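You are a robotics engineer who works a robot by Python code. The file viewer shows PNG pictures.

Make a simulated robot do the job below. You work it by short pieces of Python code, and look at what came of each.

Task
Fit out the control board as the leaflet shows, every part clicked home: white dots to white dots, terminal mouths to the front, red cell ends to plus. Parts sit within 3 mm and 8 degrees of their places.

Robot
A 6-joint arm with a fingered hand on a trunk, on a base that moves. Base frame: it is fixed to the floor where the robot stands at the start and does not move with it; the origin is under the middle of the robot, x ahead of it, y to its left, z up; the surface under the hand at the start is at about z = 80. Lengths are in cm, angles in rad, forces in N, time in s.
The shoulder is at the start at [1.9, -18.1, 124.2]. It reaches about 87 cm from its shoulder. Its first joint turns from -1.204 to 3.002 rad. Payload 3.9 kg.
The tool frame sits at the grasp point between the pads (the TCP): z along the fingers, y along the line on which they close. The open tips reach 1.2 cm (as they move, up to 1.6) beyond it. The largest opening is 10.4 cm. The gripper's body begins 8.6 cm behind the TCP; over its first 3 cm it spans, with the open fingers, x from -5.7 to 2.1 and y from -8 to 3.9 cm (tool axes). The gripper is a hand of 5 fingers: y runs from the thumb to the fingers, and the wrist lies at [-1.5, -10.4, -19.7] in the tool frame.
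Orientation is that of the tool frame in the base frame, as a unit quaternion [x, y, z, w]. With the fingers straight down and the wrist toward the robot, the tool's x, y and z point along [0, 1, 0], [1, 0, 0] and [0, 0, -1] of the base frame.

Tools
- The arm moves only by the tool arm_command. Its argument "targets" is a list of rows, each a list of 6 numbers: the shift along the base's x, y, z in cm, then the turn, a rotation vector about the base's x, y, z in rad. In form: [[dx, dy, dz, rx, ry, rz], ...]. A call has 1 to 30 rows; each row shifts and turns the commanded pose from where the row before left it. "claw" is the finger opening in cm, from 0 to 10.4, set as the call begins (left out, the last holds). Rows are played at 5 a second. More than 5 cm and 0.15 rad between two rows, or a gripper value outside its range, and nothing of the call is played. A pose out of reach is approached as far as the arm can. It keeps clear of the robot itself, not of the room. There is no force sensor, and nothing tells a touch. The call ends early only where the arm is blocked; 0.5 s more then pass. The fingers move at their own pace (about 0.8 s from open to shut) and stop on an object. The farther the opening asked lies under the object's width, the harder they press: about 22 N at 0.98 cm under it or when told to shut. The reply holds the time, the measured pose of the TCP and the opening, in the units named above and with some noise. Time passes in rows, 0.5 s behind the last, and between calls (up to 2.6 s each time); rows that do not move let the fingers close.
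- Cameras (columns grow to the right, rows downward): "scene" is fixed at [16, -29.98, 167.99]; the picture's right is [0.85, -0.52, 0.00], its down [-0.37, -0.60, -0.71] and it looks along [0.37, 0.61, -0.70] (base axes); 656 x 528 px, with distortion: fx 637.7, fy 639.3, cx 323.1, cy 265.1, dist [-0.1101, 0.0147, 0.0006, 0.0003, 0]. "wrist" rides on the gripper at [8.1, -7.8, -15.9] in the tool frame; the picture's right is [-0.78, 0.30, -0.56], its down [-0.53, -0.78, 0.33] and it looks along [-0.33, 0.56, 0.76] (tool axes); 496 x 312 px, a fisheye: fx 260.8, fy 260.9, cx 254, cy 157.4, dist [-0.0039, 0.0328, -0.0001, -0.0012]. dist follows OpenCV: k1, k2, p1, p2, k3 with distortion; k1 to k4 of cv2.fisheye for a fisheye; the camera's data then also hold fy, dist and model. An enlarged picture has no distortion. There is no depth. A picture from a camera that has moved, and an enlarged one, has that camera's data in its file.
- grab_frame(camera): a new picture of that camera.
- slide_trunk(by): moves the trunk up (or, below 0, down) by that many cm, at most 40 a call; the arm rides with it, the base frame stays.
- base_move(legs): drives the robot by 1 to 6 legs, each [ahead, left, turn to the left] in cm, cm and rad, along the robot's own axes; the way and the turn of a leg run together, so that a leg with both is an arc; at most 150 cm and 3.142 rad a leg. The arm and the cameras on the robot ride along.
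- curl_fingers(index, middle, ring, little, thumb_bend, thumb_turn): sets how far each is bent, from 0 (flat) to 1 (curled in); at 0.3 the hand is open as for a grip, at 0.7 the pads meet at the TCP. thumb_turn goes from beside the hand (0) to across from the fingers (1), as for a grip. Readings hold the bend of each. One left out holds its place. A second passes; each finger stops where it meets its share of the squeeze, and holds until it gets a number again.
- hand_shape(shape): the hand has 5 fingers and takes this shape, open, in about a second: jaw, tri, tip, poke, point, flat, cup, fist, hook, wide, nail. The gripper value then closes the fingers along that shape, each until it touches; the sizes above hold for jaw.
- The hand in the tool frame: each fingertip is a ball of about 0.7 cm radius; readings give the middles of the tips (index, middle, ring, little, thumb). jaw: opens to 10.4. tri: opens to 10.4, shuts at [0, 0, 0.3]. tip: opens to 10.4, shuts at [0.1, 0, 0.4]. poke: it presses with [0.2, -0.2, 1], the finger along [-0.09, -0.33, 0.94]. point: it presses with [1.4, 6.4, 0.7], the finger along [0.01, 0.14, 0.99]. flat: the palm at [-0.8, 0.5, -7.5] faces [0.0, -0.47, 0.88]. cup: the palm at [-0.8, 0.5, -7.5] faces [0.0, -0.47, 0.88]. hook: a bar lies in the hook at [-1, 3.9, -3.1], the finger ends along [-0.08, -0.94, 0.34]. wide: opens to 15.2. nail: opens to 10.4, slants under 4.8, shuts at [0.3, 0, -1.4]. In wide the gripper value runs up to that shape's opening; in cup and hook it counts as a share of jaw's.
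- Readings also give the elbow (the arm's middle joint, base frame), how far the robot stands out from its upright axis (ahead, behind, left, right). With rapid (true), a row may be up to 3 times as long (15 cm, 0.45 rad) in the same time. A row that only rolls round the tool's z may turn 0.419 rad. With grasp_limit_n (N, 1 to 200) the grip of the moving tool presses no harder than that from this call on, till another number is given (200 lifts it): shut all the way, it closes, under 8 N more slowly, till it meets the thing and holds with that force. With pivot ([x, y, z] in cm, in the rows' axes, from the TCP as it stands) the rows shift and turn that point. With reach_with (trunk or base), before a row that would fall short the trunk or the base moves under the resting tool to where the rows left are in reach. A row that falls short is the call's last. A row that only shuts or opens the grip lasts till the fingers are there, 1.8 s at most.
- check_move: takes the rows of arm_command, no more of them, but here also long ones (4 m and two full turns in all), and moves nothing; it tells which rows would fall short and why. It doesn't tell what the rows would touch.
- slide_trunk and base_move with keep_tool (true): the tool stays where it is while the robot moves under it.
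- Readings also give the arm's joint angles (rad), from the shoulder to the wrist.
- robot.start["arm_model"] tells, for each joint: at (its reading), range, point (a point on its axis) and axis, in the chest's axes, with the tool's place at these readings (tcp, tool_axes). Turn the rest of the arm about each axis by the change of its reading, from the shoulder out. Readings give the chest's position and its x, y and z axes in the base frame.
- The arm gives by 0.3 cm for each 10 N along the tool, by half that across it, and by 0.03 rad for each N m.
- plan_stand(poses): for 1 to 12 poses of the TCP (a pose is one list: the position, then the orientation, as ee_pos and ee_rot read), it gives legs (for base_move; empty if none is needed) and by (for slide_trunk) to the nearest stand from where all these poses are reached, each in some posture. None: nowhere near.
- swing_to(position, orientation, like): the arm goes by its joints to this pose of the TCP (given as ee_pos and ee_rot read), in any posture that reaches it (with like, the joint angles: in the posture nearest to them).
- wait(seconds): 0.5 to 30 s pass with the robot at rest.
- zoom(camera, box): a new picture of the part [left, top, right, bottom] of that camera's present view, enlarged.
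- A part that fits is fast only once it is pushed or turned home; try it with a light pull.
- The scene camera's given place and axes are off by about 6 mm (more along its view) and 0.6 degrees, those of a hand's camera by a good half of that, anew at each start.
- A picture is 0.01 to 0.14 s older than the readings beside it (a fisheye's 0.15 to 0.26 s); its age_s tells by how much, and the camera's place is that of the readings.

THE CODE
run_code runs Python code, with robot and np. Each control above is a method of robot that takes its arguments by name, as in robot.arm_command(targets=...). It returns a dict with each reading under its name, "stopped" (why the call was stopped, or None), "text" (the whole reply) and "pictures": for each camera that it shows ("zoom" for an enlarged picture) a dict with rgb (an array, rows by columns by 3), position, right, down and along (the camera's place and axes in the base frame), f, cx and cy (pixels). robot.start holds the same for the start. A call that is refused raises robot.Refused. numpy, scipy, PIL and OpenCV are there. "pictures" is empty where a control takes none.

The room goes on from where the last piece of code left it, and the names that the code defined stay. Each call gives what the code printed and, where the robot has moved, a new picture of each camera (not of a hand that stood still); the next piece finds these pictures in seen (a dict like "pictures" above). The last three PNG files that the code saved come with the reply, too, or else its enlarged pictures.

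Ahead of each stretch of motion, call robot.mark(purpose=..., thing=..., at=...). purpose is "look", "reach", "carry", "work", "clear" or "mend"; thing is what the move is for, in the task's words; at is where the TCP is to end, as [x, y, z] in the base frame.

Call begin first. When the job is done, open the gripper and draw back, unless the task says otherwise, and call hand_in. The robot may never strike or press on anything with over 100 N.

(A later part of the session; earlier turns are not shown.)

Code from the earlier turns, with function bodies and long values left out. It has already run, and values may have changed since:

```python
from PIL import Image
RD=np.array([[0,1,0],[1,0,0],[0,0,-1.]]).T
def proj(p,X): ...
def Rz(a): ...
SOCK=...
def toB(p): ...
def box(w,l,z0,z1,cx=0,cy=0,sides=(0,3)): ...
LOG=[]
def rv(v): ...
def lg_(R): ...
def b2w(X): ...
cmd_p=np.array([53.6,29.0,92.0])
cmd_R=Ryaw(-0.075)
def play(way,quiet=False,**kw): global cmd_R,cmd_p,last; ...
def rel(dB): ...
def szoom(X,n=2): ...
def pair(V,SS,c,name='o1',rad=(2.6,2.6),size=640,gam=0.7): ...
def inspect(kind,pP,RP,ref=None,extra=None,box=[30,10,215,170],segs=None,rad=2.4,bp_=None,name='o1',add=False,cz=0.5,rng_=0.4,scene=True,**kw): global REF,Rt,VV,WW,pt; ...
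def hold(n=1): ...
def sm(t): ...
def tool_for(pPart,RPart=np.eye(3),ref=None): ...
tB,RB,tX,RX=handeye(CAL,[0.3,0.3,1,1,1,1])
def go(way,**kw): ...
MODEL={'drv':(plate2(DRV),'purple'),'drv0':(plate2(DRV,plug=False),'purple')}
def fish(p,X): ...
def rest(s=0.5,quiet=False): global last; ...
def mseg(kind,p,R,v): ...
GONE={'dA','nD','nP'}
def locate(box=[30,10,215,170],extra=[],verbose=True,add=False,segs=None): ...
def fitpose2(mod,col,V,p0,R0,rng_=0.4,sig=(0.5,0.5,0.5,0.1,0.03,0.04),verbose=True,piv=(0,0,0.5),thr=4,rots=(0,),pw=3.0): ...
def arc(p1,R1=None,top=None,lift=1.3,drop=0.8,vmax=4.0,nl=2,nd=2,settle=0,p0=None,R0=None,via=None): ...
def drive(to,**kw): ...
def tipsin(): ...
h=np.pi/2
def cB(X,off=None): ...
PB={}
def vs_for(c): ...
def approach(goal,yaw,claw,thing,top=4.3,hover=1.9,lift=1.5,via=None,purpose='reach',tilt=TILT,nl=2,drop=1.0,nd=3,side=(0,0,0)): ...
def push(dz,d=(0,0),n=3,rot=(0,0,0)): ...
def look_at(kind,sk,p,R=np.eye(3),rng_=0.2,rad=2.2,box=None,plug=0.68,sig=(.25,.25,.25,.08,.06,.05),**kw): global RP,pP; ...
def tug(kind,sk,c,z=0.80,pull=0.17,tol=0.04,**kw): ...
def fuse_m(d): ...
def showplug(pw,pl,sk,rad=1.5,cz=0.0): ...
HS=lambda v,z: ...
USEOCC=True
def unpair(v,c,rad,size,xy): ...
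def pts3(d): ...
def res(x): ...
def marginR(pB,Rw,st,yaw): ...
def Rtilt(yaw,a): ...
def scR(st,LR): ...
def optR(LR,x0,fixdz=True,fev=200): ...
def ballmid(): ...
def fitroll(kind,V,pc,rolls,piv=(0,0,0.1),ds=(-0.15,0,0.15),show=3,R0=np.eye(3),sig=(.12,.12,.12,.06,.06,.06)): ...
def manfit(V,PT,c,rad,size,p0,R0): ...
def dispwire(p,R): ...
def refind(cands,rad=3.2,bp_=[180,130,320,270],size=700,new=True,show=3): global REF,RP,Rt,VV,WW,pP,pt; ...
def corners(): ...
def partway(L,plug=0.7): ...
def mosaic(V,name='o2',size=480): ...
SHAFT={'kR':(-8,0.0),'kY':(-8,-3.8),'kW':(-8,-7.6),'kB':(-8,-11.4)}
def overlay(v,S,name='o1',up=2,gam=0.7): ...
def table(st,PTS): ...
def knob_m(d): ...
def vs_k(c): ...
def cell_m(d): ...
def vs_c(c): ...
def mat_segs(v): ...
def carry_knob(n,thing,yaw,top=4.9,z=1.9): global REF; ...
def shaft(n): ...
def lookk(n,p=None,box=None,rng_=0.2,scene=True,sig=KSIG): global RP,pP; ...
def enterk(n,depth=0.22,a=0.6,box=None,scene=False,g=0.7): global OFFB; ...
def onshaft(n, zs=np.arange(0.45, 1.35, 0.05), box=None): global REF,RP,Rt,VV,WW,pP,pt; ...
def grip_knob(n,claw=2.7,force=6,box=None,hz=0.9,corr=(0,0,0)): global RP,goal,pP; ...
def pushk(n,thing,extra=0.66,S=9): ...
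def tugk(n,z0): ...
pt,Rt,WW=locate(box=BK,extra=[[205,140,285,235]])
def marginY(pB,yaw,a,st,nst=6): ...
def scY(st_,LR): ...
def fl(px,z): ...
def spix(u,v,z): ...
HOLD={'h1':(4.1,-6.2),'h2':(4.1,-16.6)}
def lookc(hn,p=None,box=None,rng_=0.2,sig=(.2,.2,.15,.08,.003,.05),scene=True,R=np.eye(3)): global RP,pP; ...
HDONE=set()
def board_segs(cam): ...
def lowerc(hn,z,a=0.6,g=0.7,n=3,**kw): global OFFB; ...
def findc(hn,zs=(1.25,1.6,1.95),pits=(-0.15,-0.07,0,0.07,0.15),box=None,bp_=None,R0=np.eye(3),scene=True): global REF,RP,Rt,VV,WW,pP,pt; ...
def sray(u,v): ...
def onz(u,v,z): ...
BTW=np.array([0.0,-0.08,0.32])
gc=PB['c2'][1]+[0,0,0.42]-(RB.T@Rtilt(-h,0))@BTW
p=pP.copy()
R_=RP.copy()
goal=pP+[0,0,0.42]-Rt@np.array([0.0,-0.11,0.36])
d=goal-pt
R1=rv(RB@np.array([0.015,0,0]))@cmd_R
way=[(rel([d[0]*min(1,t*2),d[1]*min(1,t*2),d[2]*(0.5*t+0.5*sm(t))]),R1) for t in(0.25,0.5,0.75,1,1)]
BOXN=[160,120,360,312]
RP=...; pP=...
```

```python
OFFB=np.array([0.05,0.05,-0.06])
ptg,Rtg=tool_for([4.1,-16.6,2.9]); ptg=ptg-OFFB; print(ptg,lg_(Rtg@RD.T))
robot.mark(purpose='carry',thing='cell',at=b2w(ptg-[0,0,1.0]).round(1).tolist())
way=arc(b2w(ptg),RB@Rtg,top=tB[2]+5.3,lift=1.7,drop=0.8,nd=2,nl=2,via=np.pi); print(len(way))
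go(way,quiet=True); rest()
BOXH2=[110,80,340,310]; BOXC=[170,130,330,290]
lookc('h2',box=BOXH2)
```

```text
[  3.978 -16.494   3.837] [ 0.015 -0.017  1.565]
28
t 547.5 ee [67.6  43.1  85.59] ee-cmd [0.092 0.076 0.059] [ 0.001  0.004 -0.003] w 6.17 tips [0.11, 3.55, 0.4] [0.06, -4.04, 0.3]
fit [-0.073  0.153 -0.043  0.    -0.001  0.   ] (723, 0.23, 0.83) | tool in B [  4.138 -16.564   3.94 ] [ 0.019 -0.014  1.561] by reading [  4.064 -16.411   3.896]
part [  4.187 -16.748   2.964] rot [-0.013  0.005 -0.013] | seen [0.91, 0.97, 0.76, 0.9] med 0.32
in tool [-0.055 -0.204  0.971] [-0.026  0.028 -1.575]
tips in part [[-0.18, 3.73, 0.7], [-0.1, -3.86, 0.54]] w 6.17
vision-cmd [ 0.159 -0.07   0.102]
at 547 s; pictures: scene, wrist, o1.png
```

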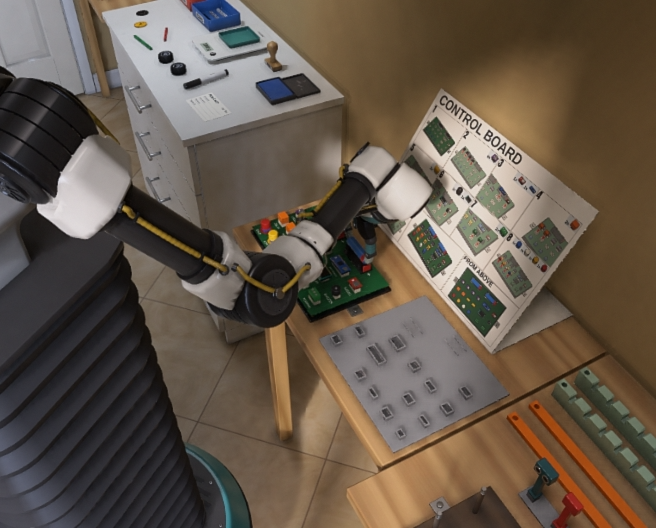

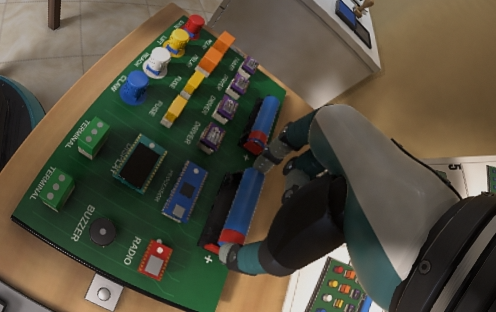

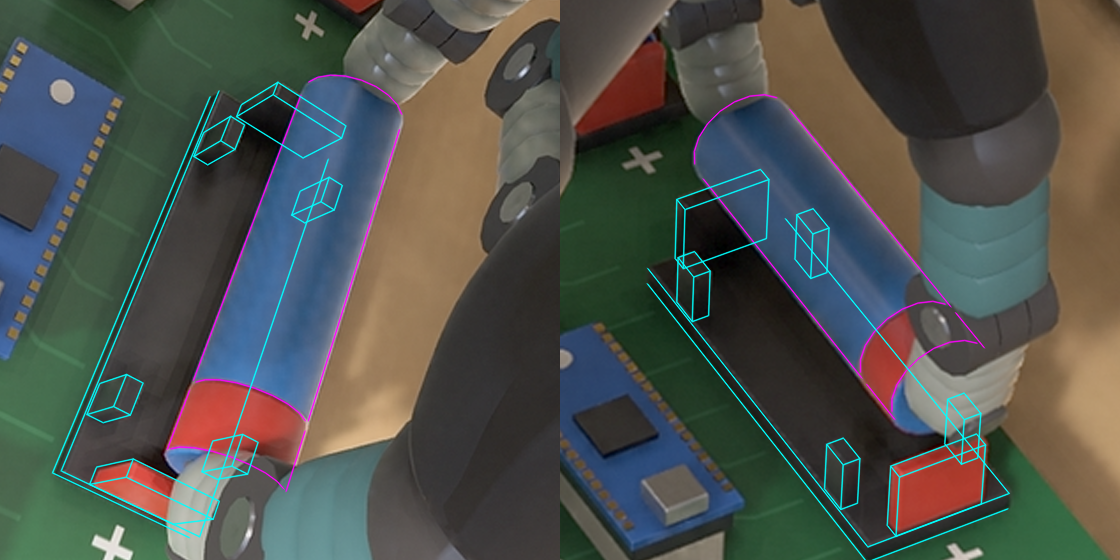

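```python
lowerc('h2',2.25,a=0.75,g=0.9,box=BOXH2)
```

```text
fit [-0.19   0.104 -0.035 -0.    -0.002 -0.002] (714, 0.23, 0.84) | tool in B [  4.099 -16.447   3.221] [ 0.024 -0.026  1.573] by reading [  3.909 -16.343   3.186]
part [  4.148 -16.623   2.247] rot [-0.004 -0.    -0.002] | seen [0.91, 0.97, 0.65, 0.89] med 0.41
in tool [-0.047 -0.207  0.969] [-0.027  0.029 -1.575]
tips in part [[-0.17, 3.73, 0.7], [-0.09, -3.86, 0.53]] w 6.17
vision-cmd [ 0.183 -0.059  0.055]
OFFB [ 0.132 -0.04   0.062]
at 549 s; pictures: scene, wrist, o1.png
```

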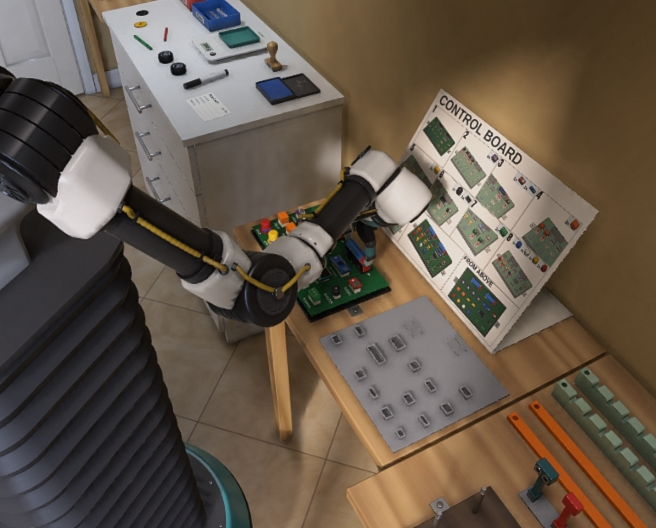

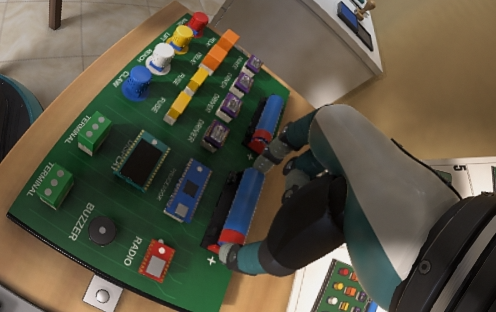

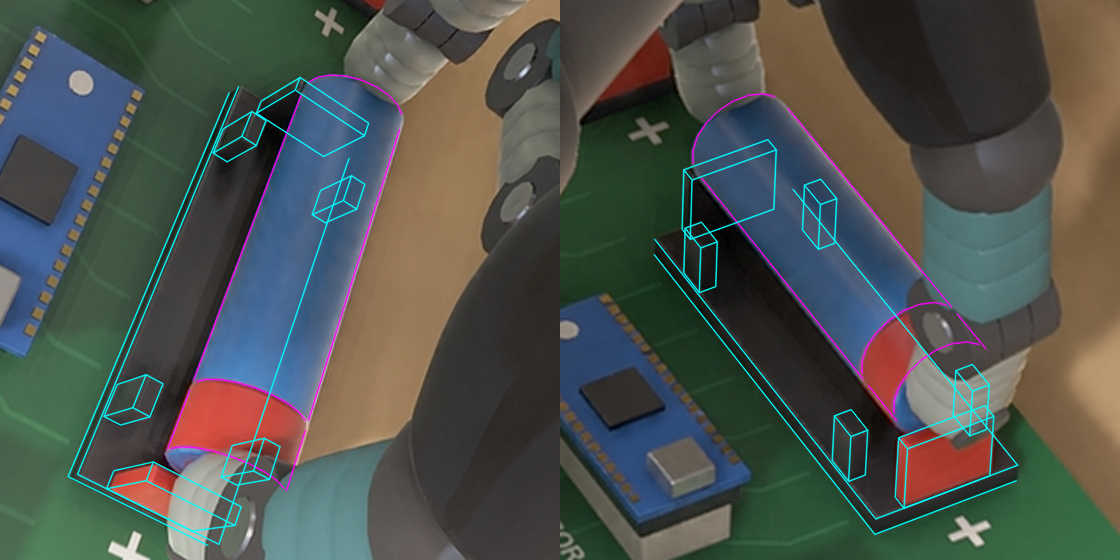

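```python
lowerc('h2',1.72,a=0.6,g=0.7,n=2,box=BOXH2)
```

```text
fit [-0.045  0.121 -0.003  0.    -0.001 -0.002] (715, 0.24, 0.84) | tool in B [  4.104 -16.453   2.879] [ 0.025 -0.028  1.574] by reading [  4.059 -16.332   2.876]
part [  4.131 -16.643   1.954] rot [ 0.006 -0.001 -0.004] | seen [0.88, 0.97, 0.76, 0.9] med 0.34
in tool [-0.024 -0.221  0.919] [-0.021  0.023 -1.577]
tips in part [[-0.16, 3.75, 0.62], [-0.15, -3.78, 0.52]] w 6.17
vision-cmd [ 0.216 -0.077  0.242]
OFFB [ 0.163 -0.051  0.058]
at 550 s; pictures: scene, wrist, o1.png
```

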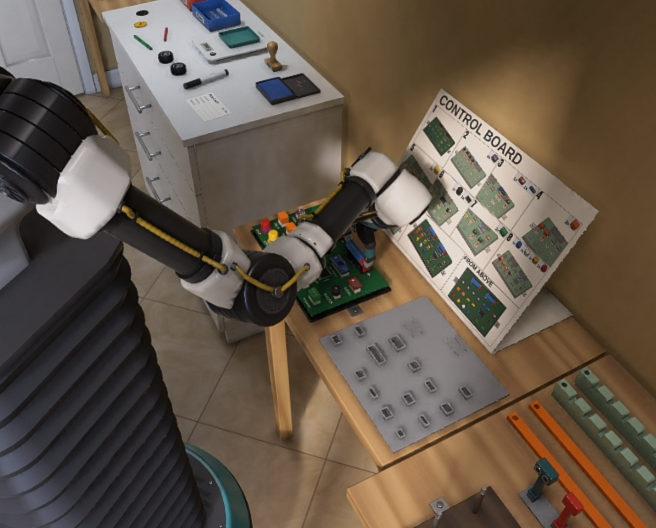

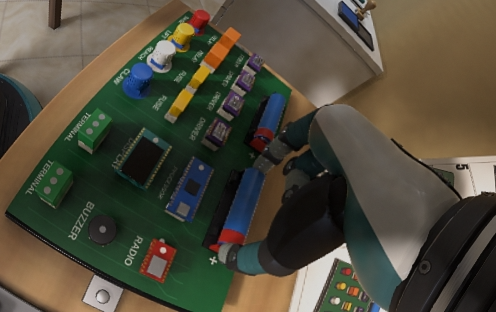

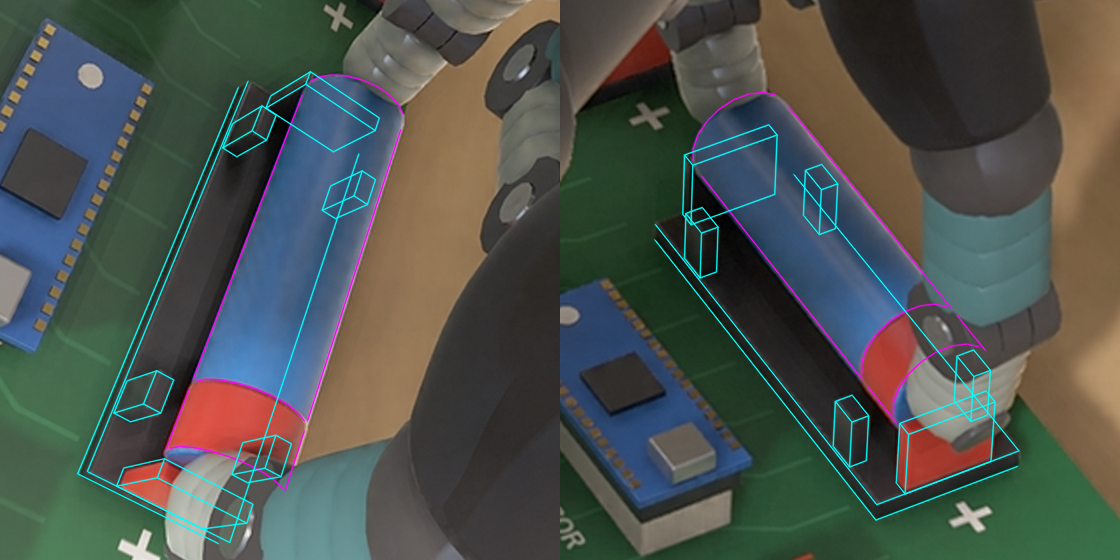

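```python
go([(rel([-0.02,0.02,0.17]),cmd_R),(rel([-0.02,0.02,0.17]),cmd_R)],quiet=True)
go([(cmd_p,cmd_R),(rel([0,0,0.6]),cmd_R),(rel([0,0,1.4]),cmd_R)],claw=7.2,quiet=True)
gp=np.array([4.1,-16.63,2.0+1.45+0.40]); OFFB=np.array([0.12,0.0,0.02])
robot.mark(purpose='work',thing='cell',at=b2w([4.1,-16.6,2.55]).round(1).tolist())
way=arc(cB(gp),Rtilt(0,0),top=cmd_p[2]+0.2,lift=0,nl=0,drop=0.5,nd=1)
go(way,claw=0.4,grasp_limit_n=22,quiet=True); rest()
findc('h2',zs=(1.6,2.2),box=[60,100,330,312]); print(last['fingertips'][0],last['fingertips'][4])
```

```text
t 556.4 ee [67.46 42.97 85.52] ee-cmd [-0.039  0.082 -0.003] [ 0.004 -0.002  0.002] w 0.22 tips [0.07, 0.92, 0.56] [0.02, -1.02, 0.22]
fit [-0.132  0.099 -0.066  0.001  0.002 -0.001] (849, 0.36, 0.73) | tool in B [  4.067 -16.651   3.893] [ 0.003 -0.039  0.002] by reading [  3.935 -16.552   3.826]
cell [  4.194 -16.612   1.808] [-0.035  0.    -0.001] [np.float64(1.66), np.float64(1.65), np.float64(1.64)]
tips in part [[0.81, -0.02, 1.56], [-1.14, -0.08, 1.82]] w 0.22
vision-cmd [ 0.087 -0.021  0.063]
[0.07, 0.92, 0.56] [0.02, -1.02, 0.22]
at 558 s; pictures: scene, wrist, o1.png
```

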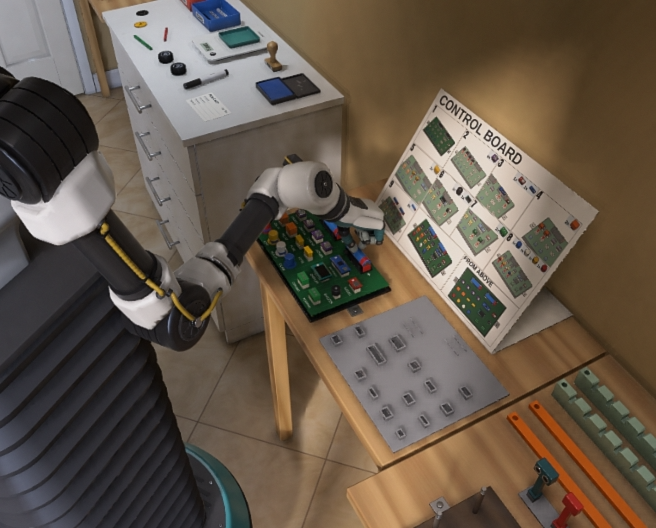

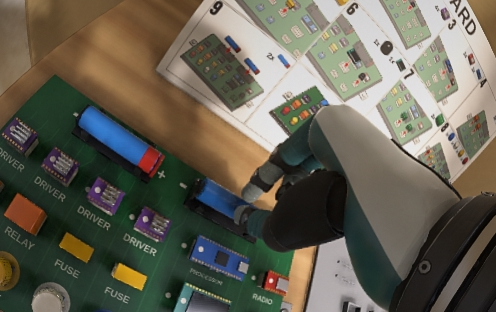

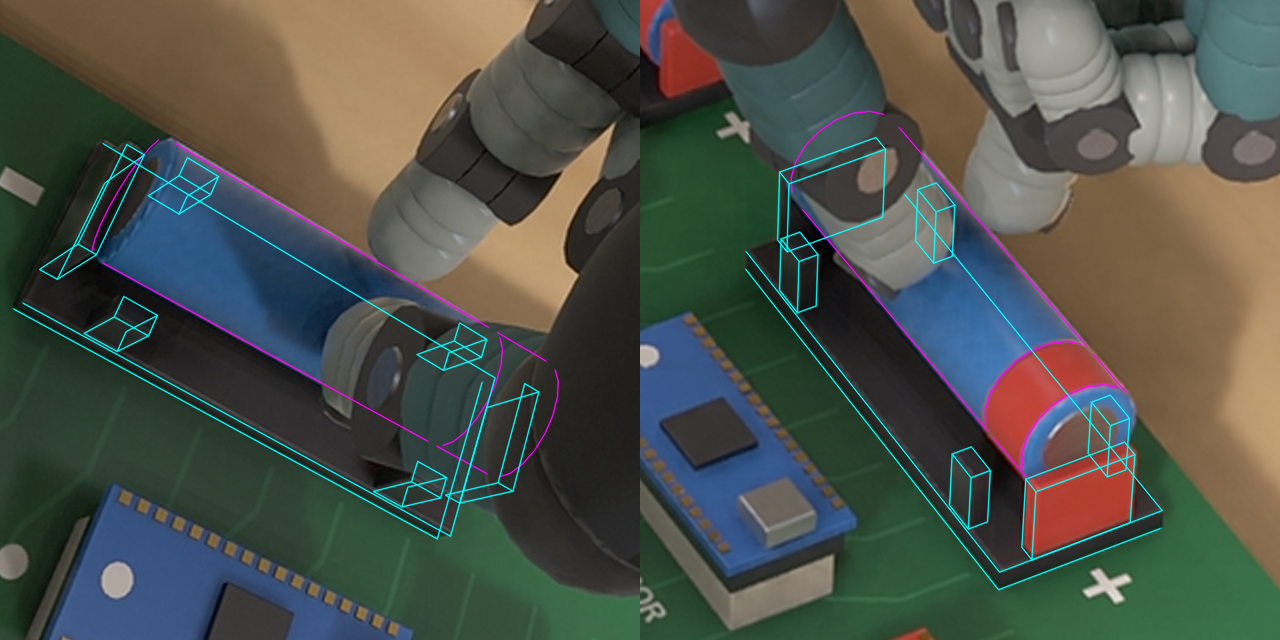

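```python
OFFB=np.array([0.1,-0.01,0.04])
go([(rel([0.1,0.03,-0.45]),cmd_R),(rel([0.08,0.02,-0.95]),cmd_R),(rel([0.03,0.0,-1.5]),cmd_R),(rel([0.0,-0.01,-2.0]),cmd_R)],quiet=True); rest(quiet=True)
findc('h2',zs=(1.15,1.8),box=[60,100,330,312]); print(last['fingertips'][0],last['fingertips'][4])
```

```text
fit [-0.114  0.019 -0.092  0.001  0.    -0.001] (837, 0.37, 0.73) | tool in B [  4.098 -16.688   2.548] [ 0.008 -0.044  0.004] by reading [  3.984 -16.669   2.457]
cell [  4.105 -16.608   1.271] [ 0.003 -0.     0.009] [np.float64(1.59), np.float64(1.59), np.float64(1.58)]
tips in part [[0.78, 0.05, 1.03], [-0.96, -0.11, 0.97]] w 0.71
vision-cmd [ 0.118 -0.048  0.718]
[0.13, 0.77, 0.28] [-0.04, -0.97, 0.26]
at 562 s; pictures: scene, wrist, o1.png
```

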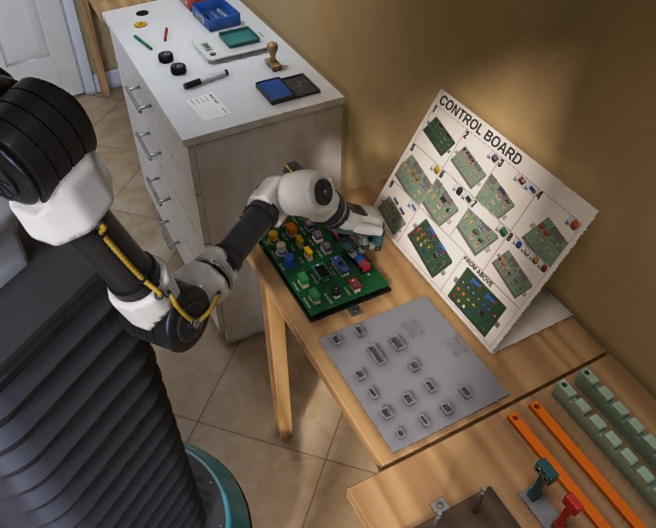

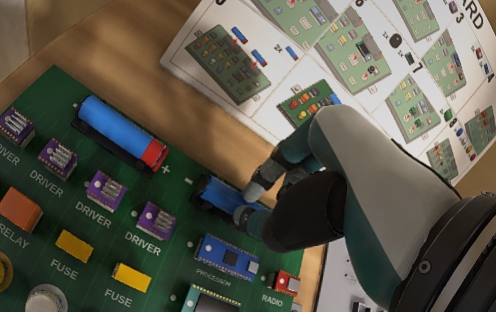

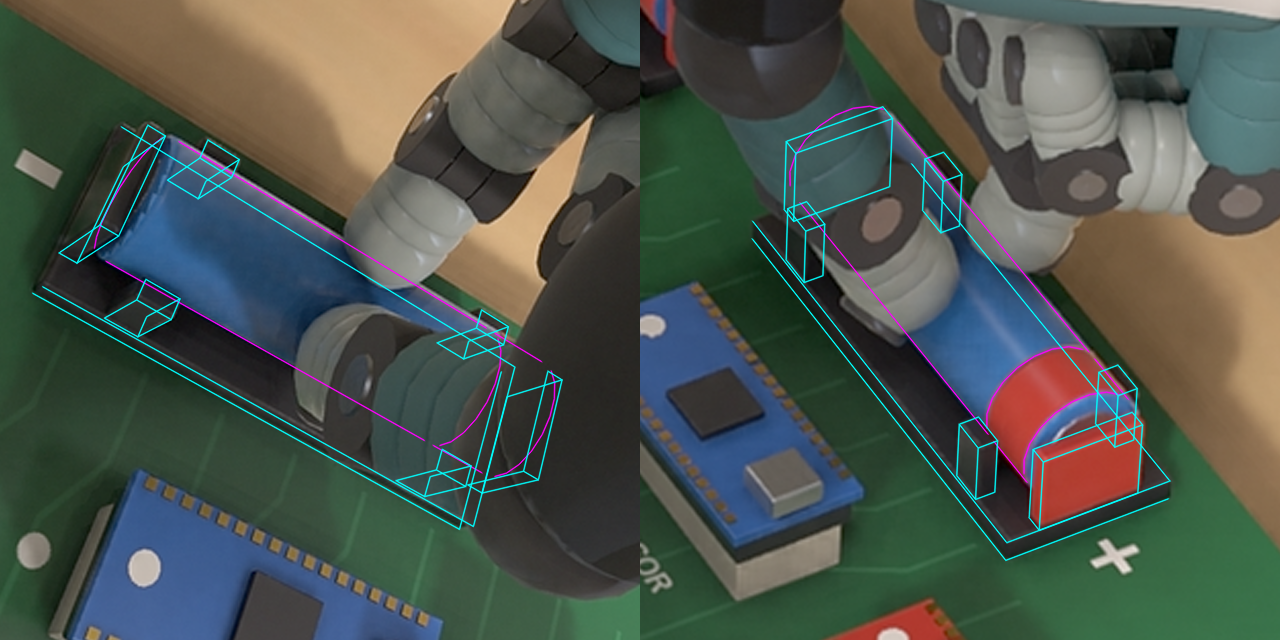

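```python
robot.mark(purpose='clear',thing='cell',at=rel([0,0,5.5]).round(1).tolist())
go([(rel([0,0,0.8]),cmd_R),(rel([0,0,2.3]),cmd_R),(rel([0,0,4.2]),cmd_R),(rel([0,0,5.5]),cmd_R)],quiet=True); rest(); HDONE.add('h2')
pt,Rt,WW=locate(box=[20,80,320,312])
def wz(X,half):
    uv=fish(WW[0]['_fish'] if '_fish' in WW[0] else WW[0],np.array([X],float))[0]; return [uv[0]-half,uv[1]-half,uv[0]+half,uv[1]+half]
items=[('cell',(4.1,-6.2,1.25),62),('cell',(4.1,-16.6,1.25),55),('radioN',(0,-22.8,0.8),25),('proc',(0,-17.1,0.8),40)]
print([np.round(wz((X[0],X[1],1.4),hf)) for k,X,hf in items])
```

```text
t 564.3 ee [67.4  42.87 89.17] ee-cmd [-0.099 -0.007  0.147] [-0.    -0.003 -0.004] w 0.24 tips [0.13, 0.94, 0.54] [0.01, -0.93, 0.34]
fit [-0.16   0.038  0.04   0.001  0.001  0.001] (895, 0.33, 0.78) | tool in B [  4.041 -16.693   7.437] [-0.001 -0.04  -0.005] by reading [  3.882 -16.655   7.476]
[array([ 51.,  95., 175., 219.]), array([158., 162., 268., 272.]), array([229., 257., 279., 307.]), array([162., 220., 242., 300.])]
at 564 s; pictures: scene, wrist, 2550_zoom.png, 2551_zoom.png
```

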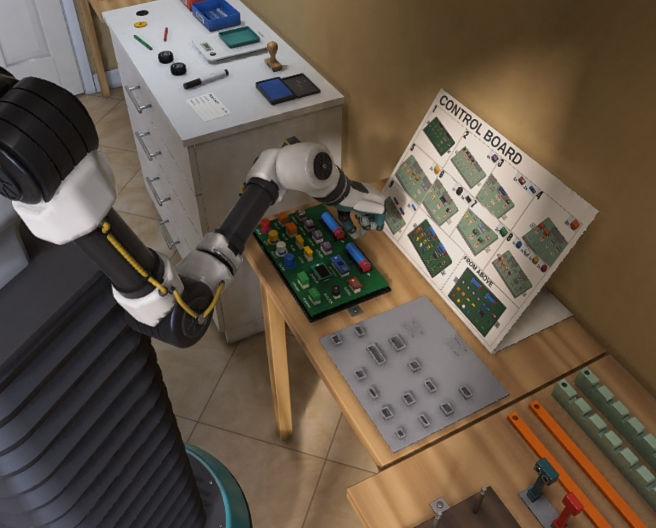

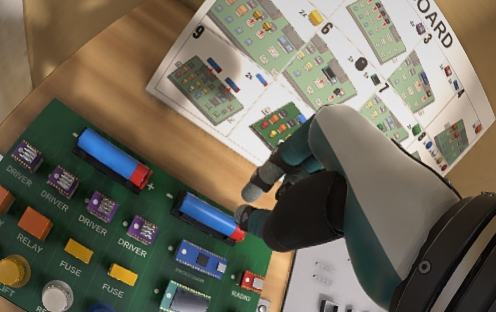

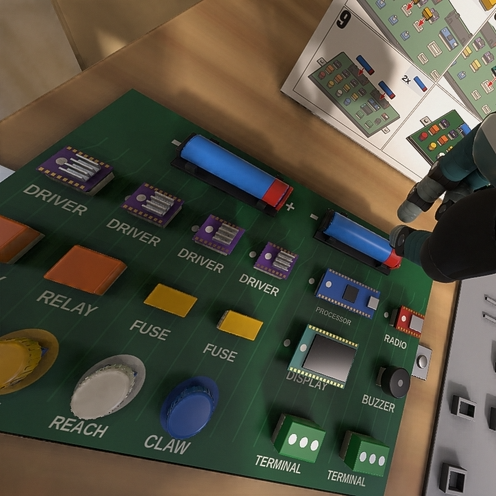

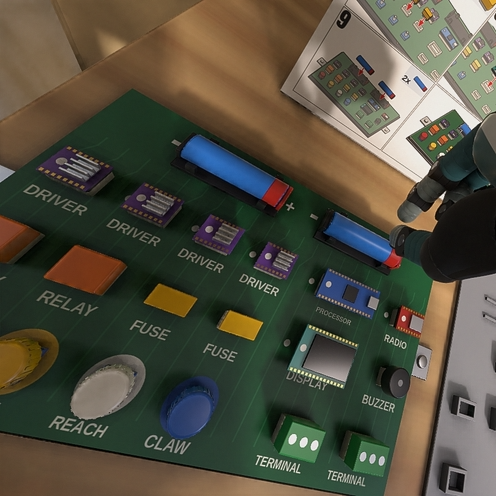

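```python
ALLP=[('drv1','drv0'),('drv2','drv0'),('drv3','drv0'),('drv4','drv0'),('proc','proc'),('radio','radioN'),('rel1','relay'),('rel2','relay'),('fus1','fuse'),('fus2','fuse'),('disp','disp'),('buz','buz'),('ter1','term'),('ter2','term')]
PL=[(n,k,np.array([*SOCK[n][:2],0.8])) for n,k in ALLP]+[(n,n,np.array([*SHAFT[n],0.72])) for n in('kR','kY','kW','kB')]+[(hn,'cell',np.array([*HOLD[hn],1.25])) for hn in HOLD]
USEOCC_=USEOCC; USEOCC=False
tiles=[]; SZ={}
for n,k,p0 in PL:
    v=szoom(p0+[0,0,0.4],n=4); SZ[n]=v
    p,R,SS=fitpose2(*MODEL[k],[v],p0,np.eye(3),rng_=0,sig=(.004,.004,.2,.02,.02,.02),thr=3,verbose=False,piv=(0,0,0))
    print(n,(p-p0).round(3),lg_(R).round(3))
    pair([v],[[]],p0+[0,0,0.2],rad=(4.2 if k=='cell' else 2.6 if k in('proc','disp') else 1.9,),size=360,name='t'); tiles.append(np.array(Image.open('t.png')))
Image.fromarray(np.vstack([np.hstack(tiles[i:i+5]) for i in range(0,20,5)])).save('o1.png')
import os; os.remove('t.png')
```

```text
drv1 [-0.    0.    0.02] [ 0.003 -0.002  0.002]
drv2 [ 0.    -0.     0.011] [ 0.005 -0.003  0.001]
drv3 [ 0.    -0.     0.018] [ 0.004 -0.002  0.005]
drv4 [-0.     0.     0.012] [ 0.004 -0.005  0.002]
proc [-0.     0.     0.009] [ 0.004 -0.005  0.013]
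radio [-0.001  0.     0.026] [ 0.001 -0.014  0.002]
rel1 [-0.     0.     0.006] [-0.002 -0.004 -0.001]
rel2 [ 0.    -0.     0.018] [-0.002  0.     0.006]
fus1 [ 0.    -0.    -0.014] [ 0.002  0.002 -0.003]
fus2 [ 0.    -0.     0.054] [-0.001  0.002  0.004]
disp [-0.    0.    0.03] [-0.005 -0.006 -0.008]
buz [ 0.    -0.    -0.021] [0.    0.003 0.   ]
ter1 [-0.     0.     0.012] [-0.002 -0.    -0.009]
ter2 [-0.     0.     0.001] [-0.004  0.001  0.004]
kR [-0.     0.    -0.001] [-0.    -0.003 -0.   ]
kY [-0.     0.     0.016] [ 0.    -0.001 -0.   ]
kW [-0.     0.     0.033] [0. 0. 0.]
kB [0.    0.    0.014] [0.001 0.001 0.   ]
h1 [-0.    0.   -0.01] [-0.006 -0.    -0.005]
h2 [ 0.    -0.     0.006] [-0.004 -0.     0.011]
at 564 s; pictures: o1.png
```

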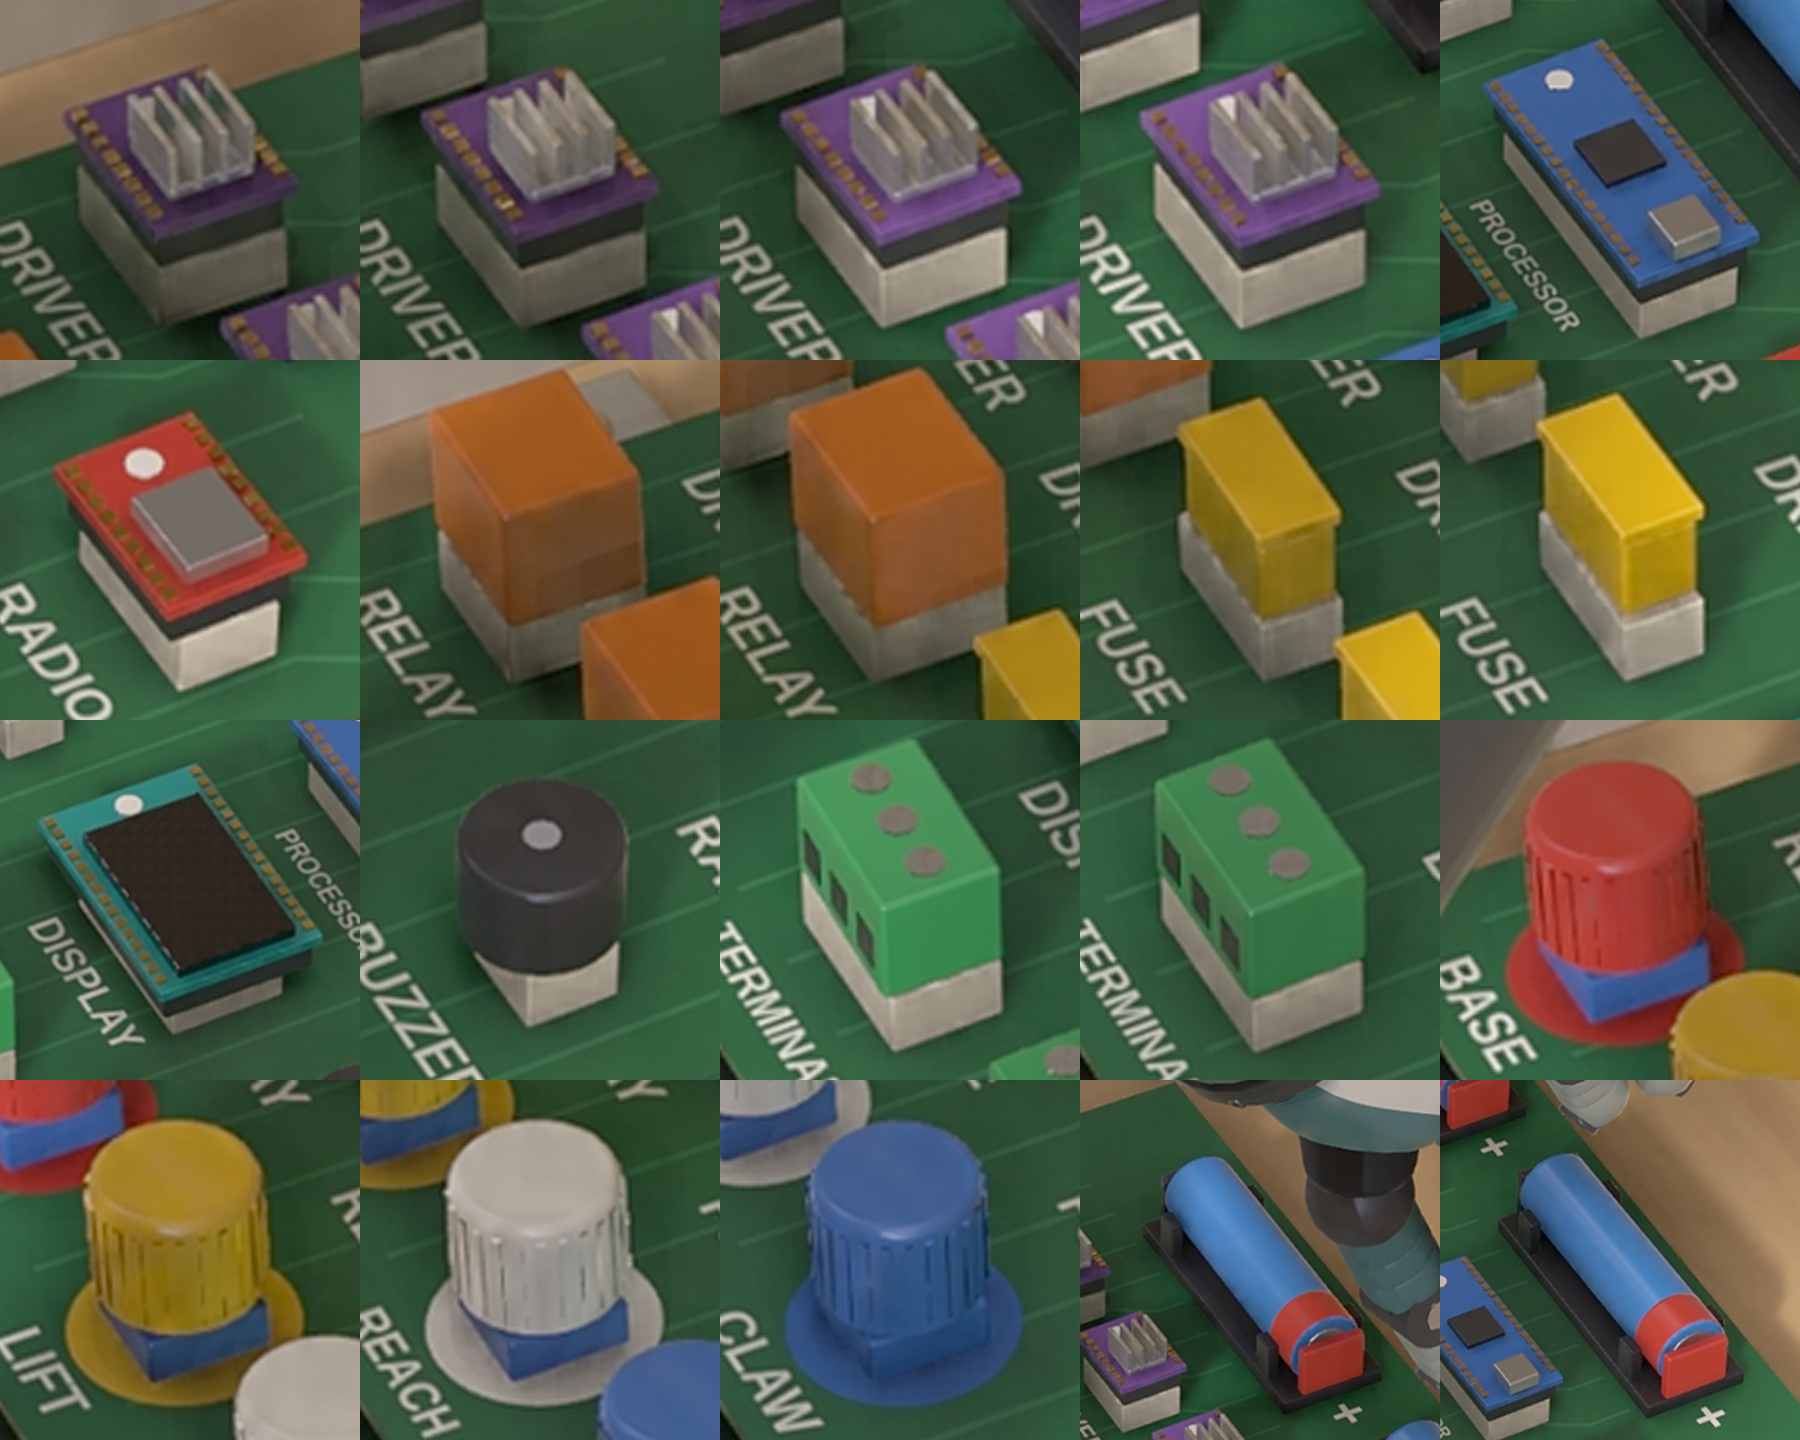

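```python
pt,Rt,WW=locate(box=[20,80,320,312],extra=[[55,225,150,300],[225,255,280,308],[150,225,245,312]])
for n,k,vi in(('fus1','fuse',1),('fus2','fuse',1),('radio','radioN',2),('proc','proc',3),('disp','disp',3)):
    p0=np.array([*SOCK[n][:2],0.8]); V=[WW[vi],szoom(p0+[0,0,0.4],n=6)]
    print(n,end=' '); p,R,SS=fitpose2(*MODEL[k],V,p0,np.eye(3),rng_=0,sig=(.1,.1,.2,.04,.04,.04),thr=3,piv=(0,0,0))
sv=szoom([-4,-9.5,1.2],n=8)
V=[WW[1],sv]
pair(V,[[np.concatenate([mseg('fuse',np.array([*SOCK[n][:2],0.8]),np.eye(3),v) for n in('fus1','fus2')]),np.concatenate([box(0.96,2.04,0,0.75,*SOCK[n][:2]) for n in('fus1','fus2')])] for v in V],[-4,-9.5,1.0],rad=(3.4,3.0),size=900)
pair(V[1:],[[]],[-4,-9.5,1.0],rad=(2.8,),size=1100,name='o2')
```

```text
fit [-0.16   0.038  0.04   0.001  0.001  0.001] (895, 0.33, 0.78) | tool in B [  4.041 -16.693   7.437] [-0.001 -0.04  -0.005] by reading [  3.882 -16.655   7.476]
fus1 part [-4.018 -7.645  0.846] rot [ 0.009 -0.002 -0.009] | seen [0.99, 1.0] med 0.49
fus2 part [ -3.999 -11.413   0.862] rot [-0.017 -0.004  0.012] | seen [0.98, 1.0] med 0.35
radio part [ -0.011 -22.77    0.822] rot [-0.004 -0.013  0.016] | seen [0.74, 0.8] med 0.5
proc part [ -0.011 -17.102   0.814] rot [-0.002  0.001  0.014] | seen [0.92, 0.92] med 0.27
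disp part [ -4.004 -17.083   0.82 ] rot [-0.    -0.006 -0.007] | seen [0.7, 0.9] med 0.32
at 564 s; pictures: o1.png, o2.png
```

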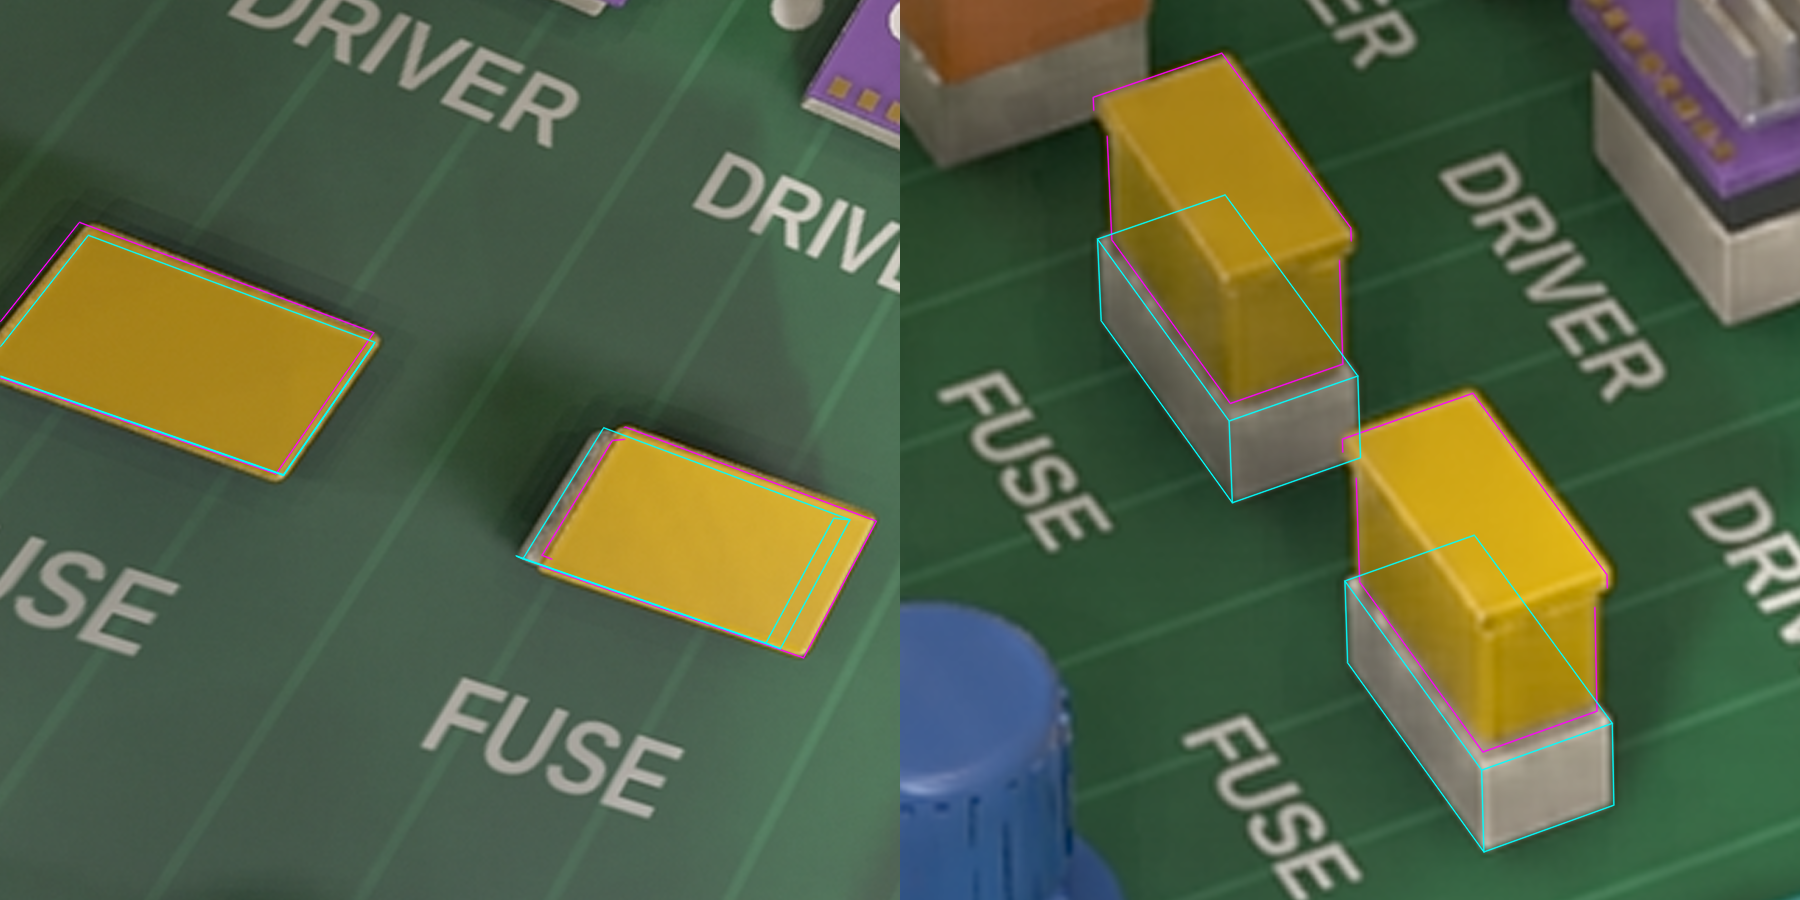

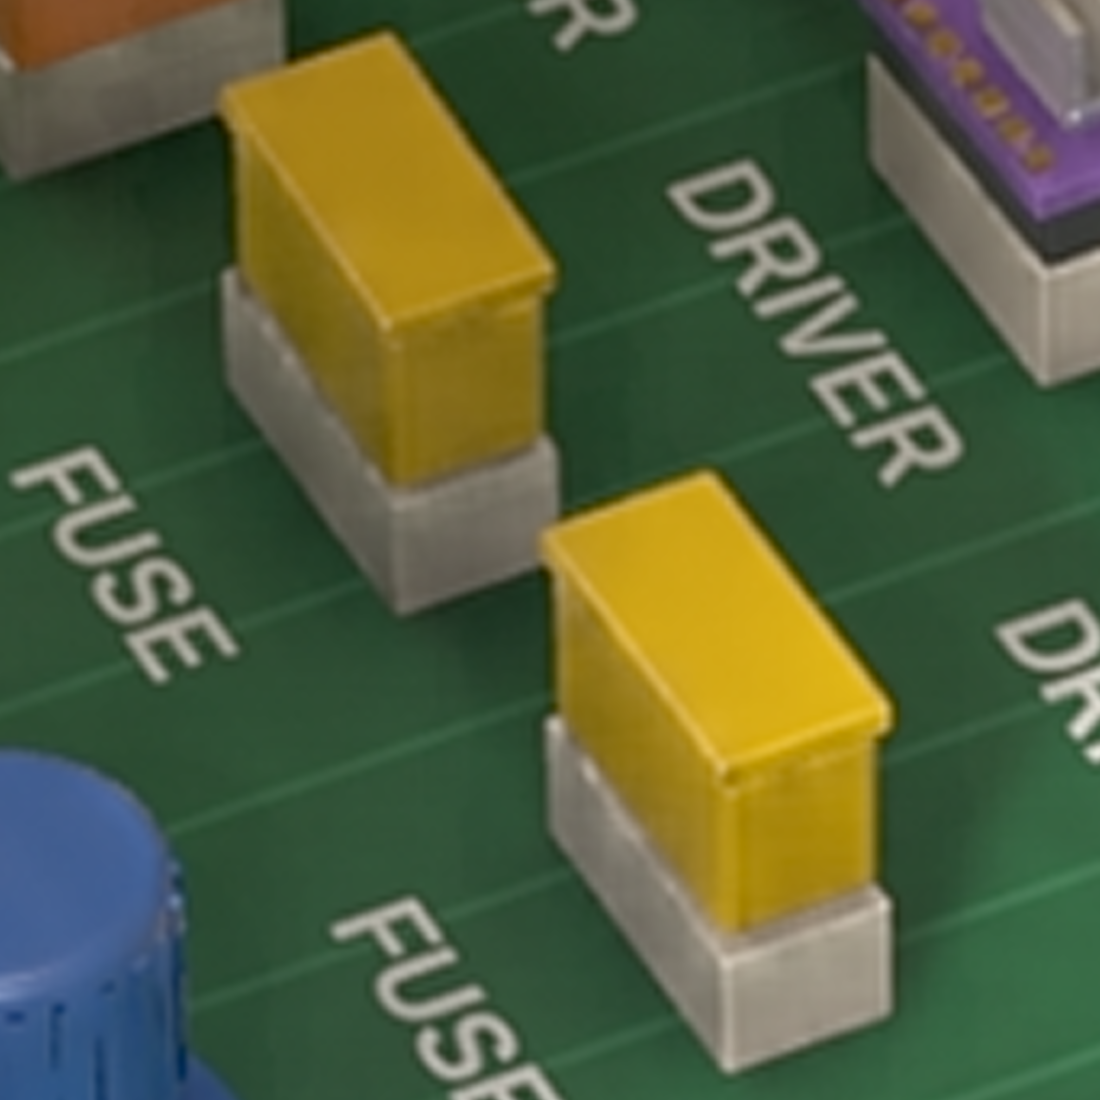

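```python
import glob, json
fs=sorted(glob.glob('*')); print(os.getcwd(),len(fs),fs[:12],fs[-12:])
for i,L in enumerate(LOG):
    e=RB.T@(np.array(L['ee_pos'])-tB)
    if abs(e[0]+4)<0.6 and (abs(e[1]+7.6)<0.6 or abs(e[1]+11.4)<0.6) and e[2]<2.6: print(i,L['time_s'],e.round(2),L['width'],[k for k in L if 'pic' in k or 'file' in k], [l for l in L['text'].split('\n') if 'png' in l][:2])
```

```text
/workdir/runs/start0 26 ['T0.pk', 'b1.png', 'b2.png', 'board.png', 'f1.png', 'f1b.png', 'f2.png', 'f2b.png', 'f3.png', 'l1.png', 'l2.png', 'l3.png'] ['l6.png', 'leaf.png', 'm1.png', 'm2.png', 'm3.png', 'm4.png', 'mat.png', 'now.json', 'o1.png', 'o2.png', 'pics', 'printed.txt']
207 277.5 [-4.15 -7.64  2.26] 0.43 [] []
208 278.0 [-4.14 -7.64  2.26] 0.44 [] []
209 279.3 [-4.04 -7.51  1.92] 0.46 [] []
210 279.8 [-4.03 -7.5   1.91] 0.46 [] []
211 280.7 [-4.07 -7.63  1.73] 0.46 [] []
212 281.2 [-4.09 -7.62  1.72] 0.46 [] []
213 282.1 [-3.93 -7.66  1.77] 0.31 [] []
214 282.6 [-3.94 -7.66  1.78] 0.3 [] []
222 298.0 [ -4.16 -11.5    2.42] 0.64 [] []
223 298.5 [ -4.16 -11.49   2.41] 0.65 [] []
224 299.8 [ -4.17 -11.48   1.95] 0.58 [] []
225 300.3 [ -4.16 -11.48   1.94] 0.58 [] []
226 301.3 [ -4.   -11.54   1.61] 0.58 [] []
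227 301.8 [ -4.01 -11.54   1.6 ] 0.58 [] []
228 302.6 [ -4.33 -11.59   1.73] 0.52 [] []
229 303.1 [ -4.33 -11.57   1.75] 0.51 [] []
at 564 s; pictures: none, as the robot has not moved
```

```python
fs=sorted(glob.glob('pics/*')); print(len(fs),fs[:6],fs[-6:])
js=[f for f in fs if f.endswith('.json')]; print(len(js))
im=Image.open([f for f in fs if f.endswith('zoom.png')][-1]); print(im.size,{k:str(v)[:600] for k,v in im.info.items()})
print({k:(v if k!='rgb' else v.shape) for k,v in robot.zoom(camera='scene',box=[280,230,330,280])['pictures']['zoom'].items()})
```

```text
4306 ['pics/000_scene.json', 'pics/000_scene.png', 'pics/000_wrist.json', 'pics/000_wrist.png', 'pics/001_scene.json', 'pics/001_scene.png'] ['pics/997_zoom.json', 'pics/997_zoom.png', 'pics/998_zoom.json', 'pics/998_zoom.png', 'pics/999_zoom.json', 'pics/999_zoom.png']
2153
(496, 496) {}
{'position': array([ 16.  , -29.98, 167.99]), 'right': array([ 0.852, -0.524,  0.   ]), 'down': array([-0.367, -0.597, -0.713]), 'along': array([ 0.374,  0.608, -0.701]), 'f': 6739.7, 'cx': 519.5, 'cy': 370.3, 'age_s': 0.068, 'rgb': (527, 656, 3)}
at 564 s; pictures: 2679_zoom.png
```

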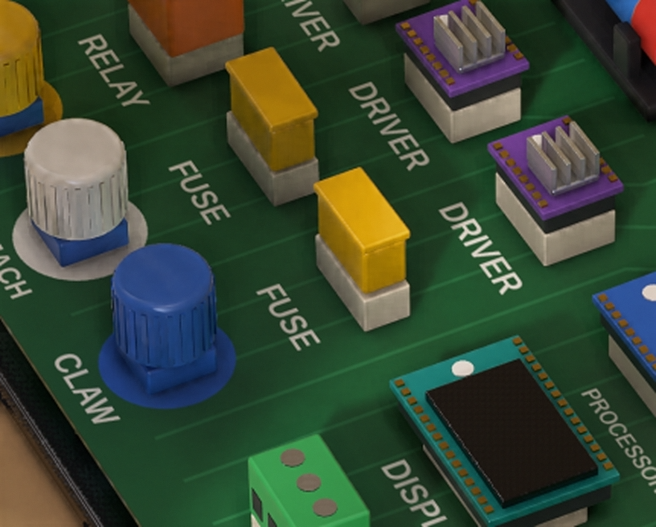

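```python
print(open('pics/2679_zoom.json').read()[:500])
import re
Z=sorted([(int(re.match(r'pics/(\d+)_',f).group(1)),f) for f in js if 'zoom' in f])
def loadv(f):
    d=json.load(open(f)); v={k:(np.array(x,float) if isinstance(x,list) else x) for k,x in d.items()}; v['rgb']=np.array(Image.open(f[:-5]+'.png').convert('RGB')).astype(np.float32); return v
found={'fus1':[],'fus2':[]}
for i,f in Z:
    d=json.load(open(f))
    if abs(d['position'][2]-167.99)<0.1 and d['f']>3000:
        v=toB({**{k:(np.array(x,float) if isinstance(x,list) else x) for k,x in d.items()},'rgb':np.zeros((528,656,3),np.float32)})
        for n in found:
            uv=proj(v,np.array([*SOCK[n][:2],1.0]))[0]
            if np.linalg.norm(uv-[328,264])<45: found[n].append(i)
print(found)
```

```text
{"position": [16.0, -29.98, 167.99], "right": [0.8517, -0.524, 0.0], "down": [-0.3672, -0.5968, -0.7134], "along": [0.3738, 0.6076, -0.7007], "f": 6739.7, "cx": 519.5, "cy": 370.3, "age_s": 0.068}
{'fus1': [15, 22, 23, 24, 25, 1291, 1292, 1301, 1302, 1311, 1312, 1321, 1322, 1331, 1332, 1341, 1342, 2585, 2586, 2587, 2588, 2641, 2642, 2643, 2644, 2645, 2646, 2671, 2672, 2673, 2674, 2675, 2676, 2677, 2678], 'fus2': [1370, 1371, 1380, 1381, 1390, 1391, 1400, 1401, 1410, 1411, 2589, 2590, 2591, 2592, 2647, 2648, 2649, 2650, 2651, 2652]}
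at 564 s; pictures: none, as the robot has not moved
```

```python
def avgv(ids):
    V=[loadv('pics/%d_zoom.json'%i) for i in ids]; v=dict(V[0]); v['rgb']=np.mean([x['rgb'] for x in V],0); return toB(v)
rows=[]
for n,sets in(('fus1',[(1321,1322),(1331,1332),(1341,1342),(2641,2642,2643,2644)]),('fus2',[(1390,1391),(1400,1401),(1410,1411),(2647,2648,2649,2650)])):
    V=[avgv(s) for s in sets]; p0=np.array([*SOCK[n][:2],0.8])
    pair(V,[[mseg('fuse',p0,np.eye(3),v)] for v in V],p0+[0,0,0.3],rad=(1.6,)*4,size=470,name='t'); rows.append(np.array(Image.open('t.png')))
Image.fromarray(np.vstack(rows)).save('o1.png'); os.remove('t.png')
```

```text
at 564 s; pictures: o1.png
```

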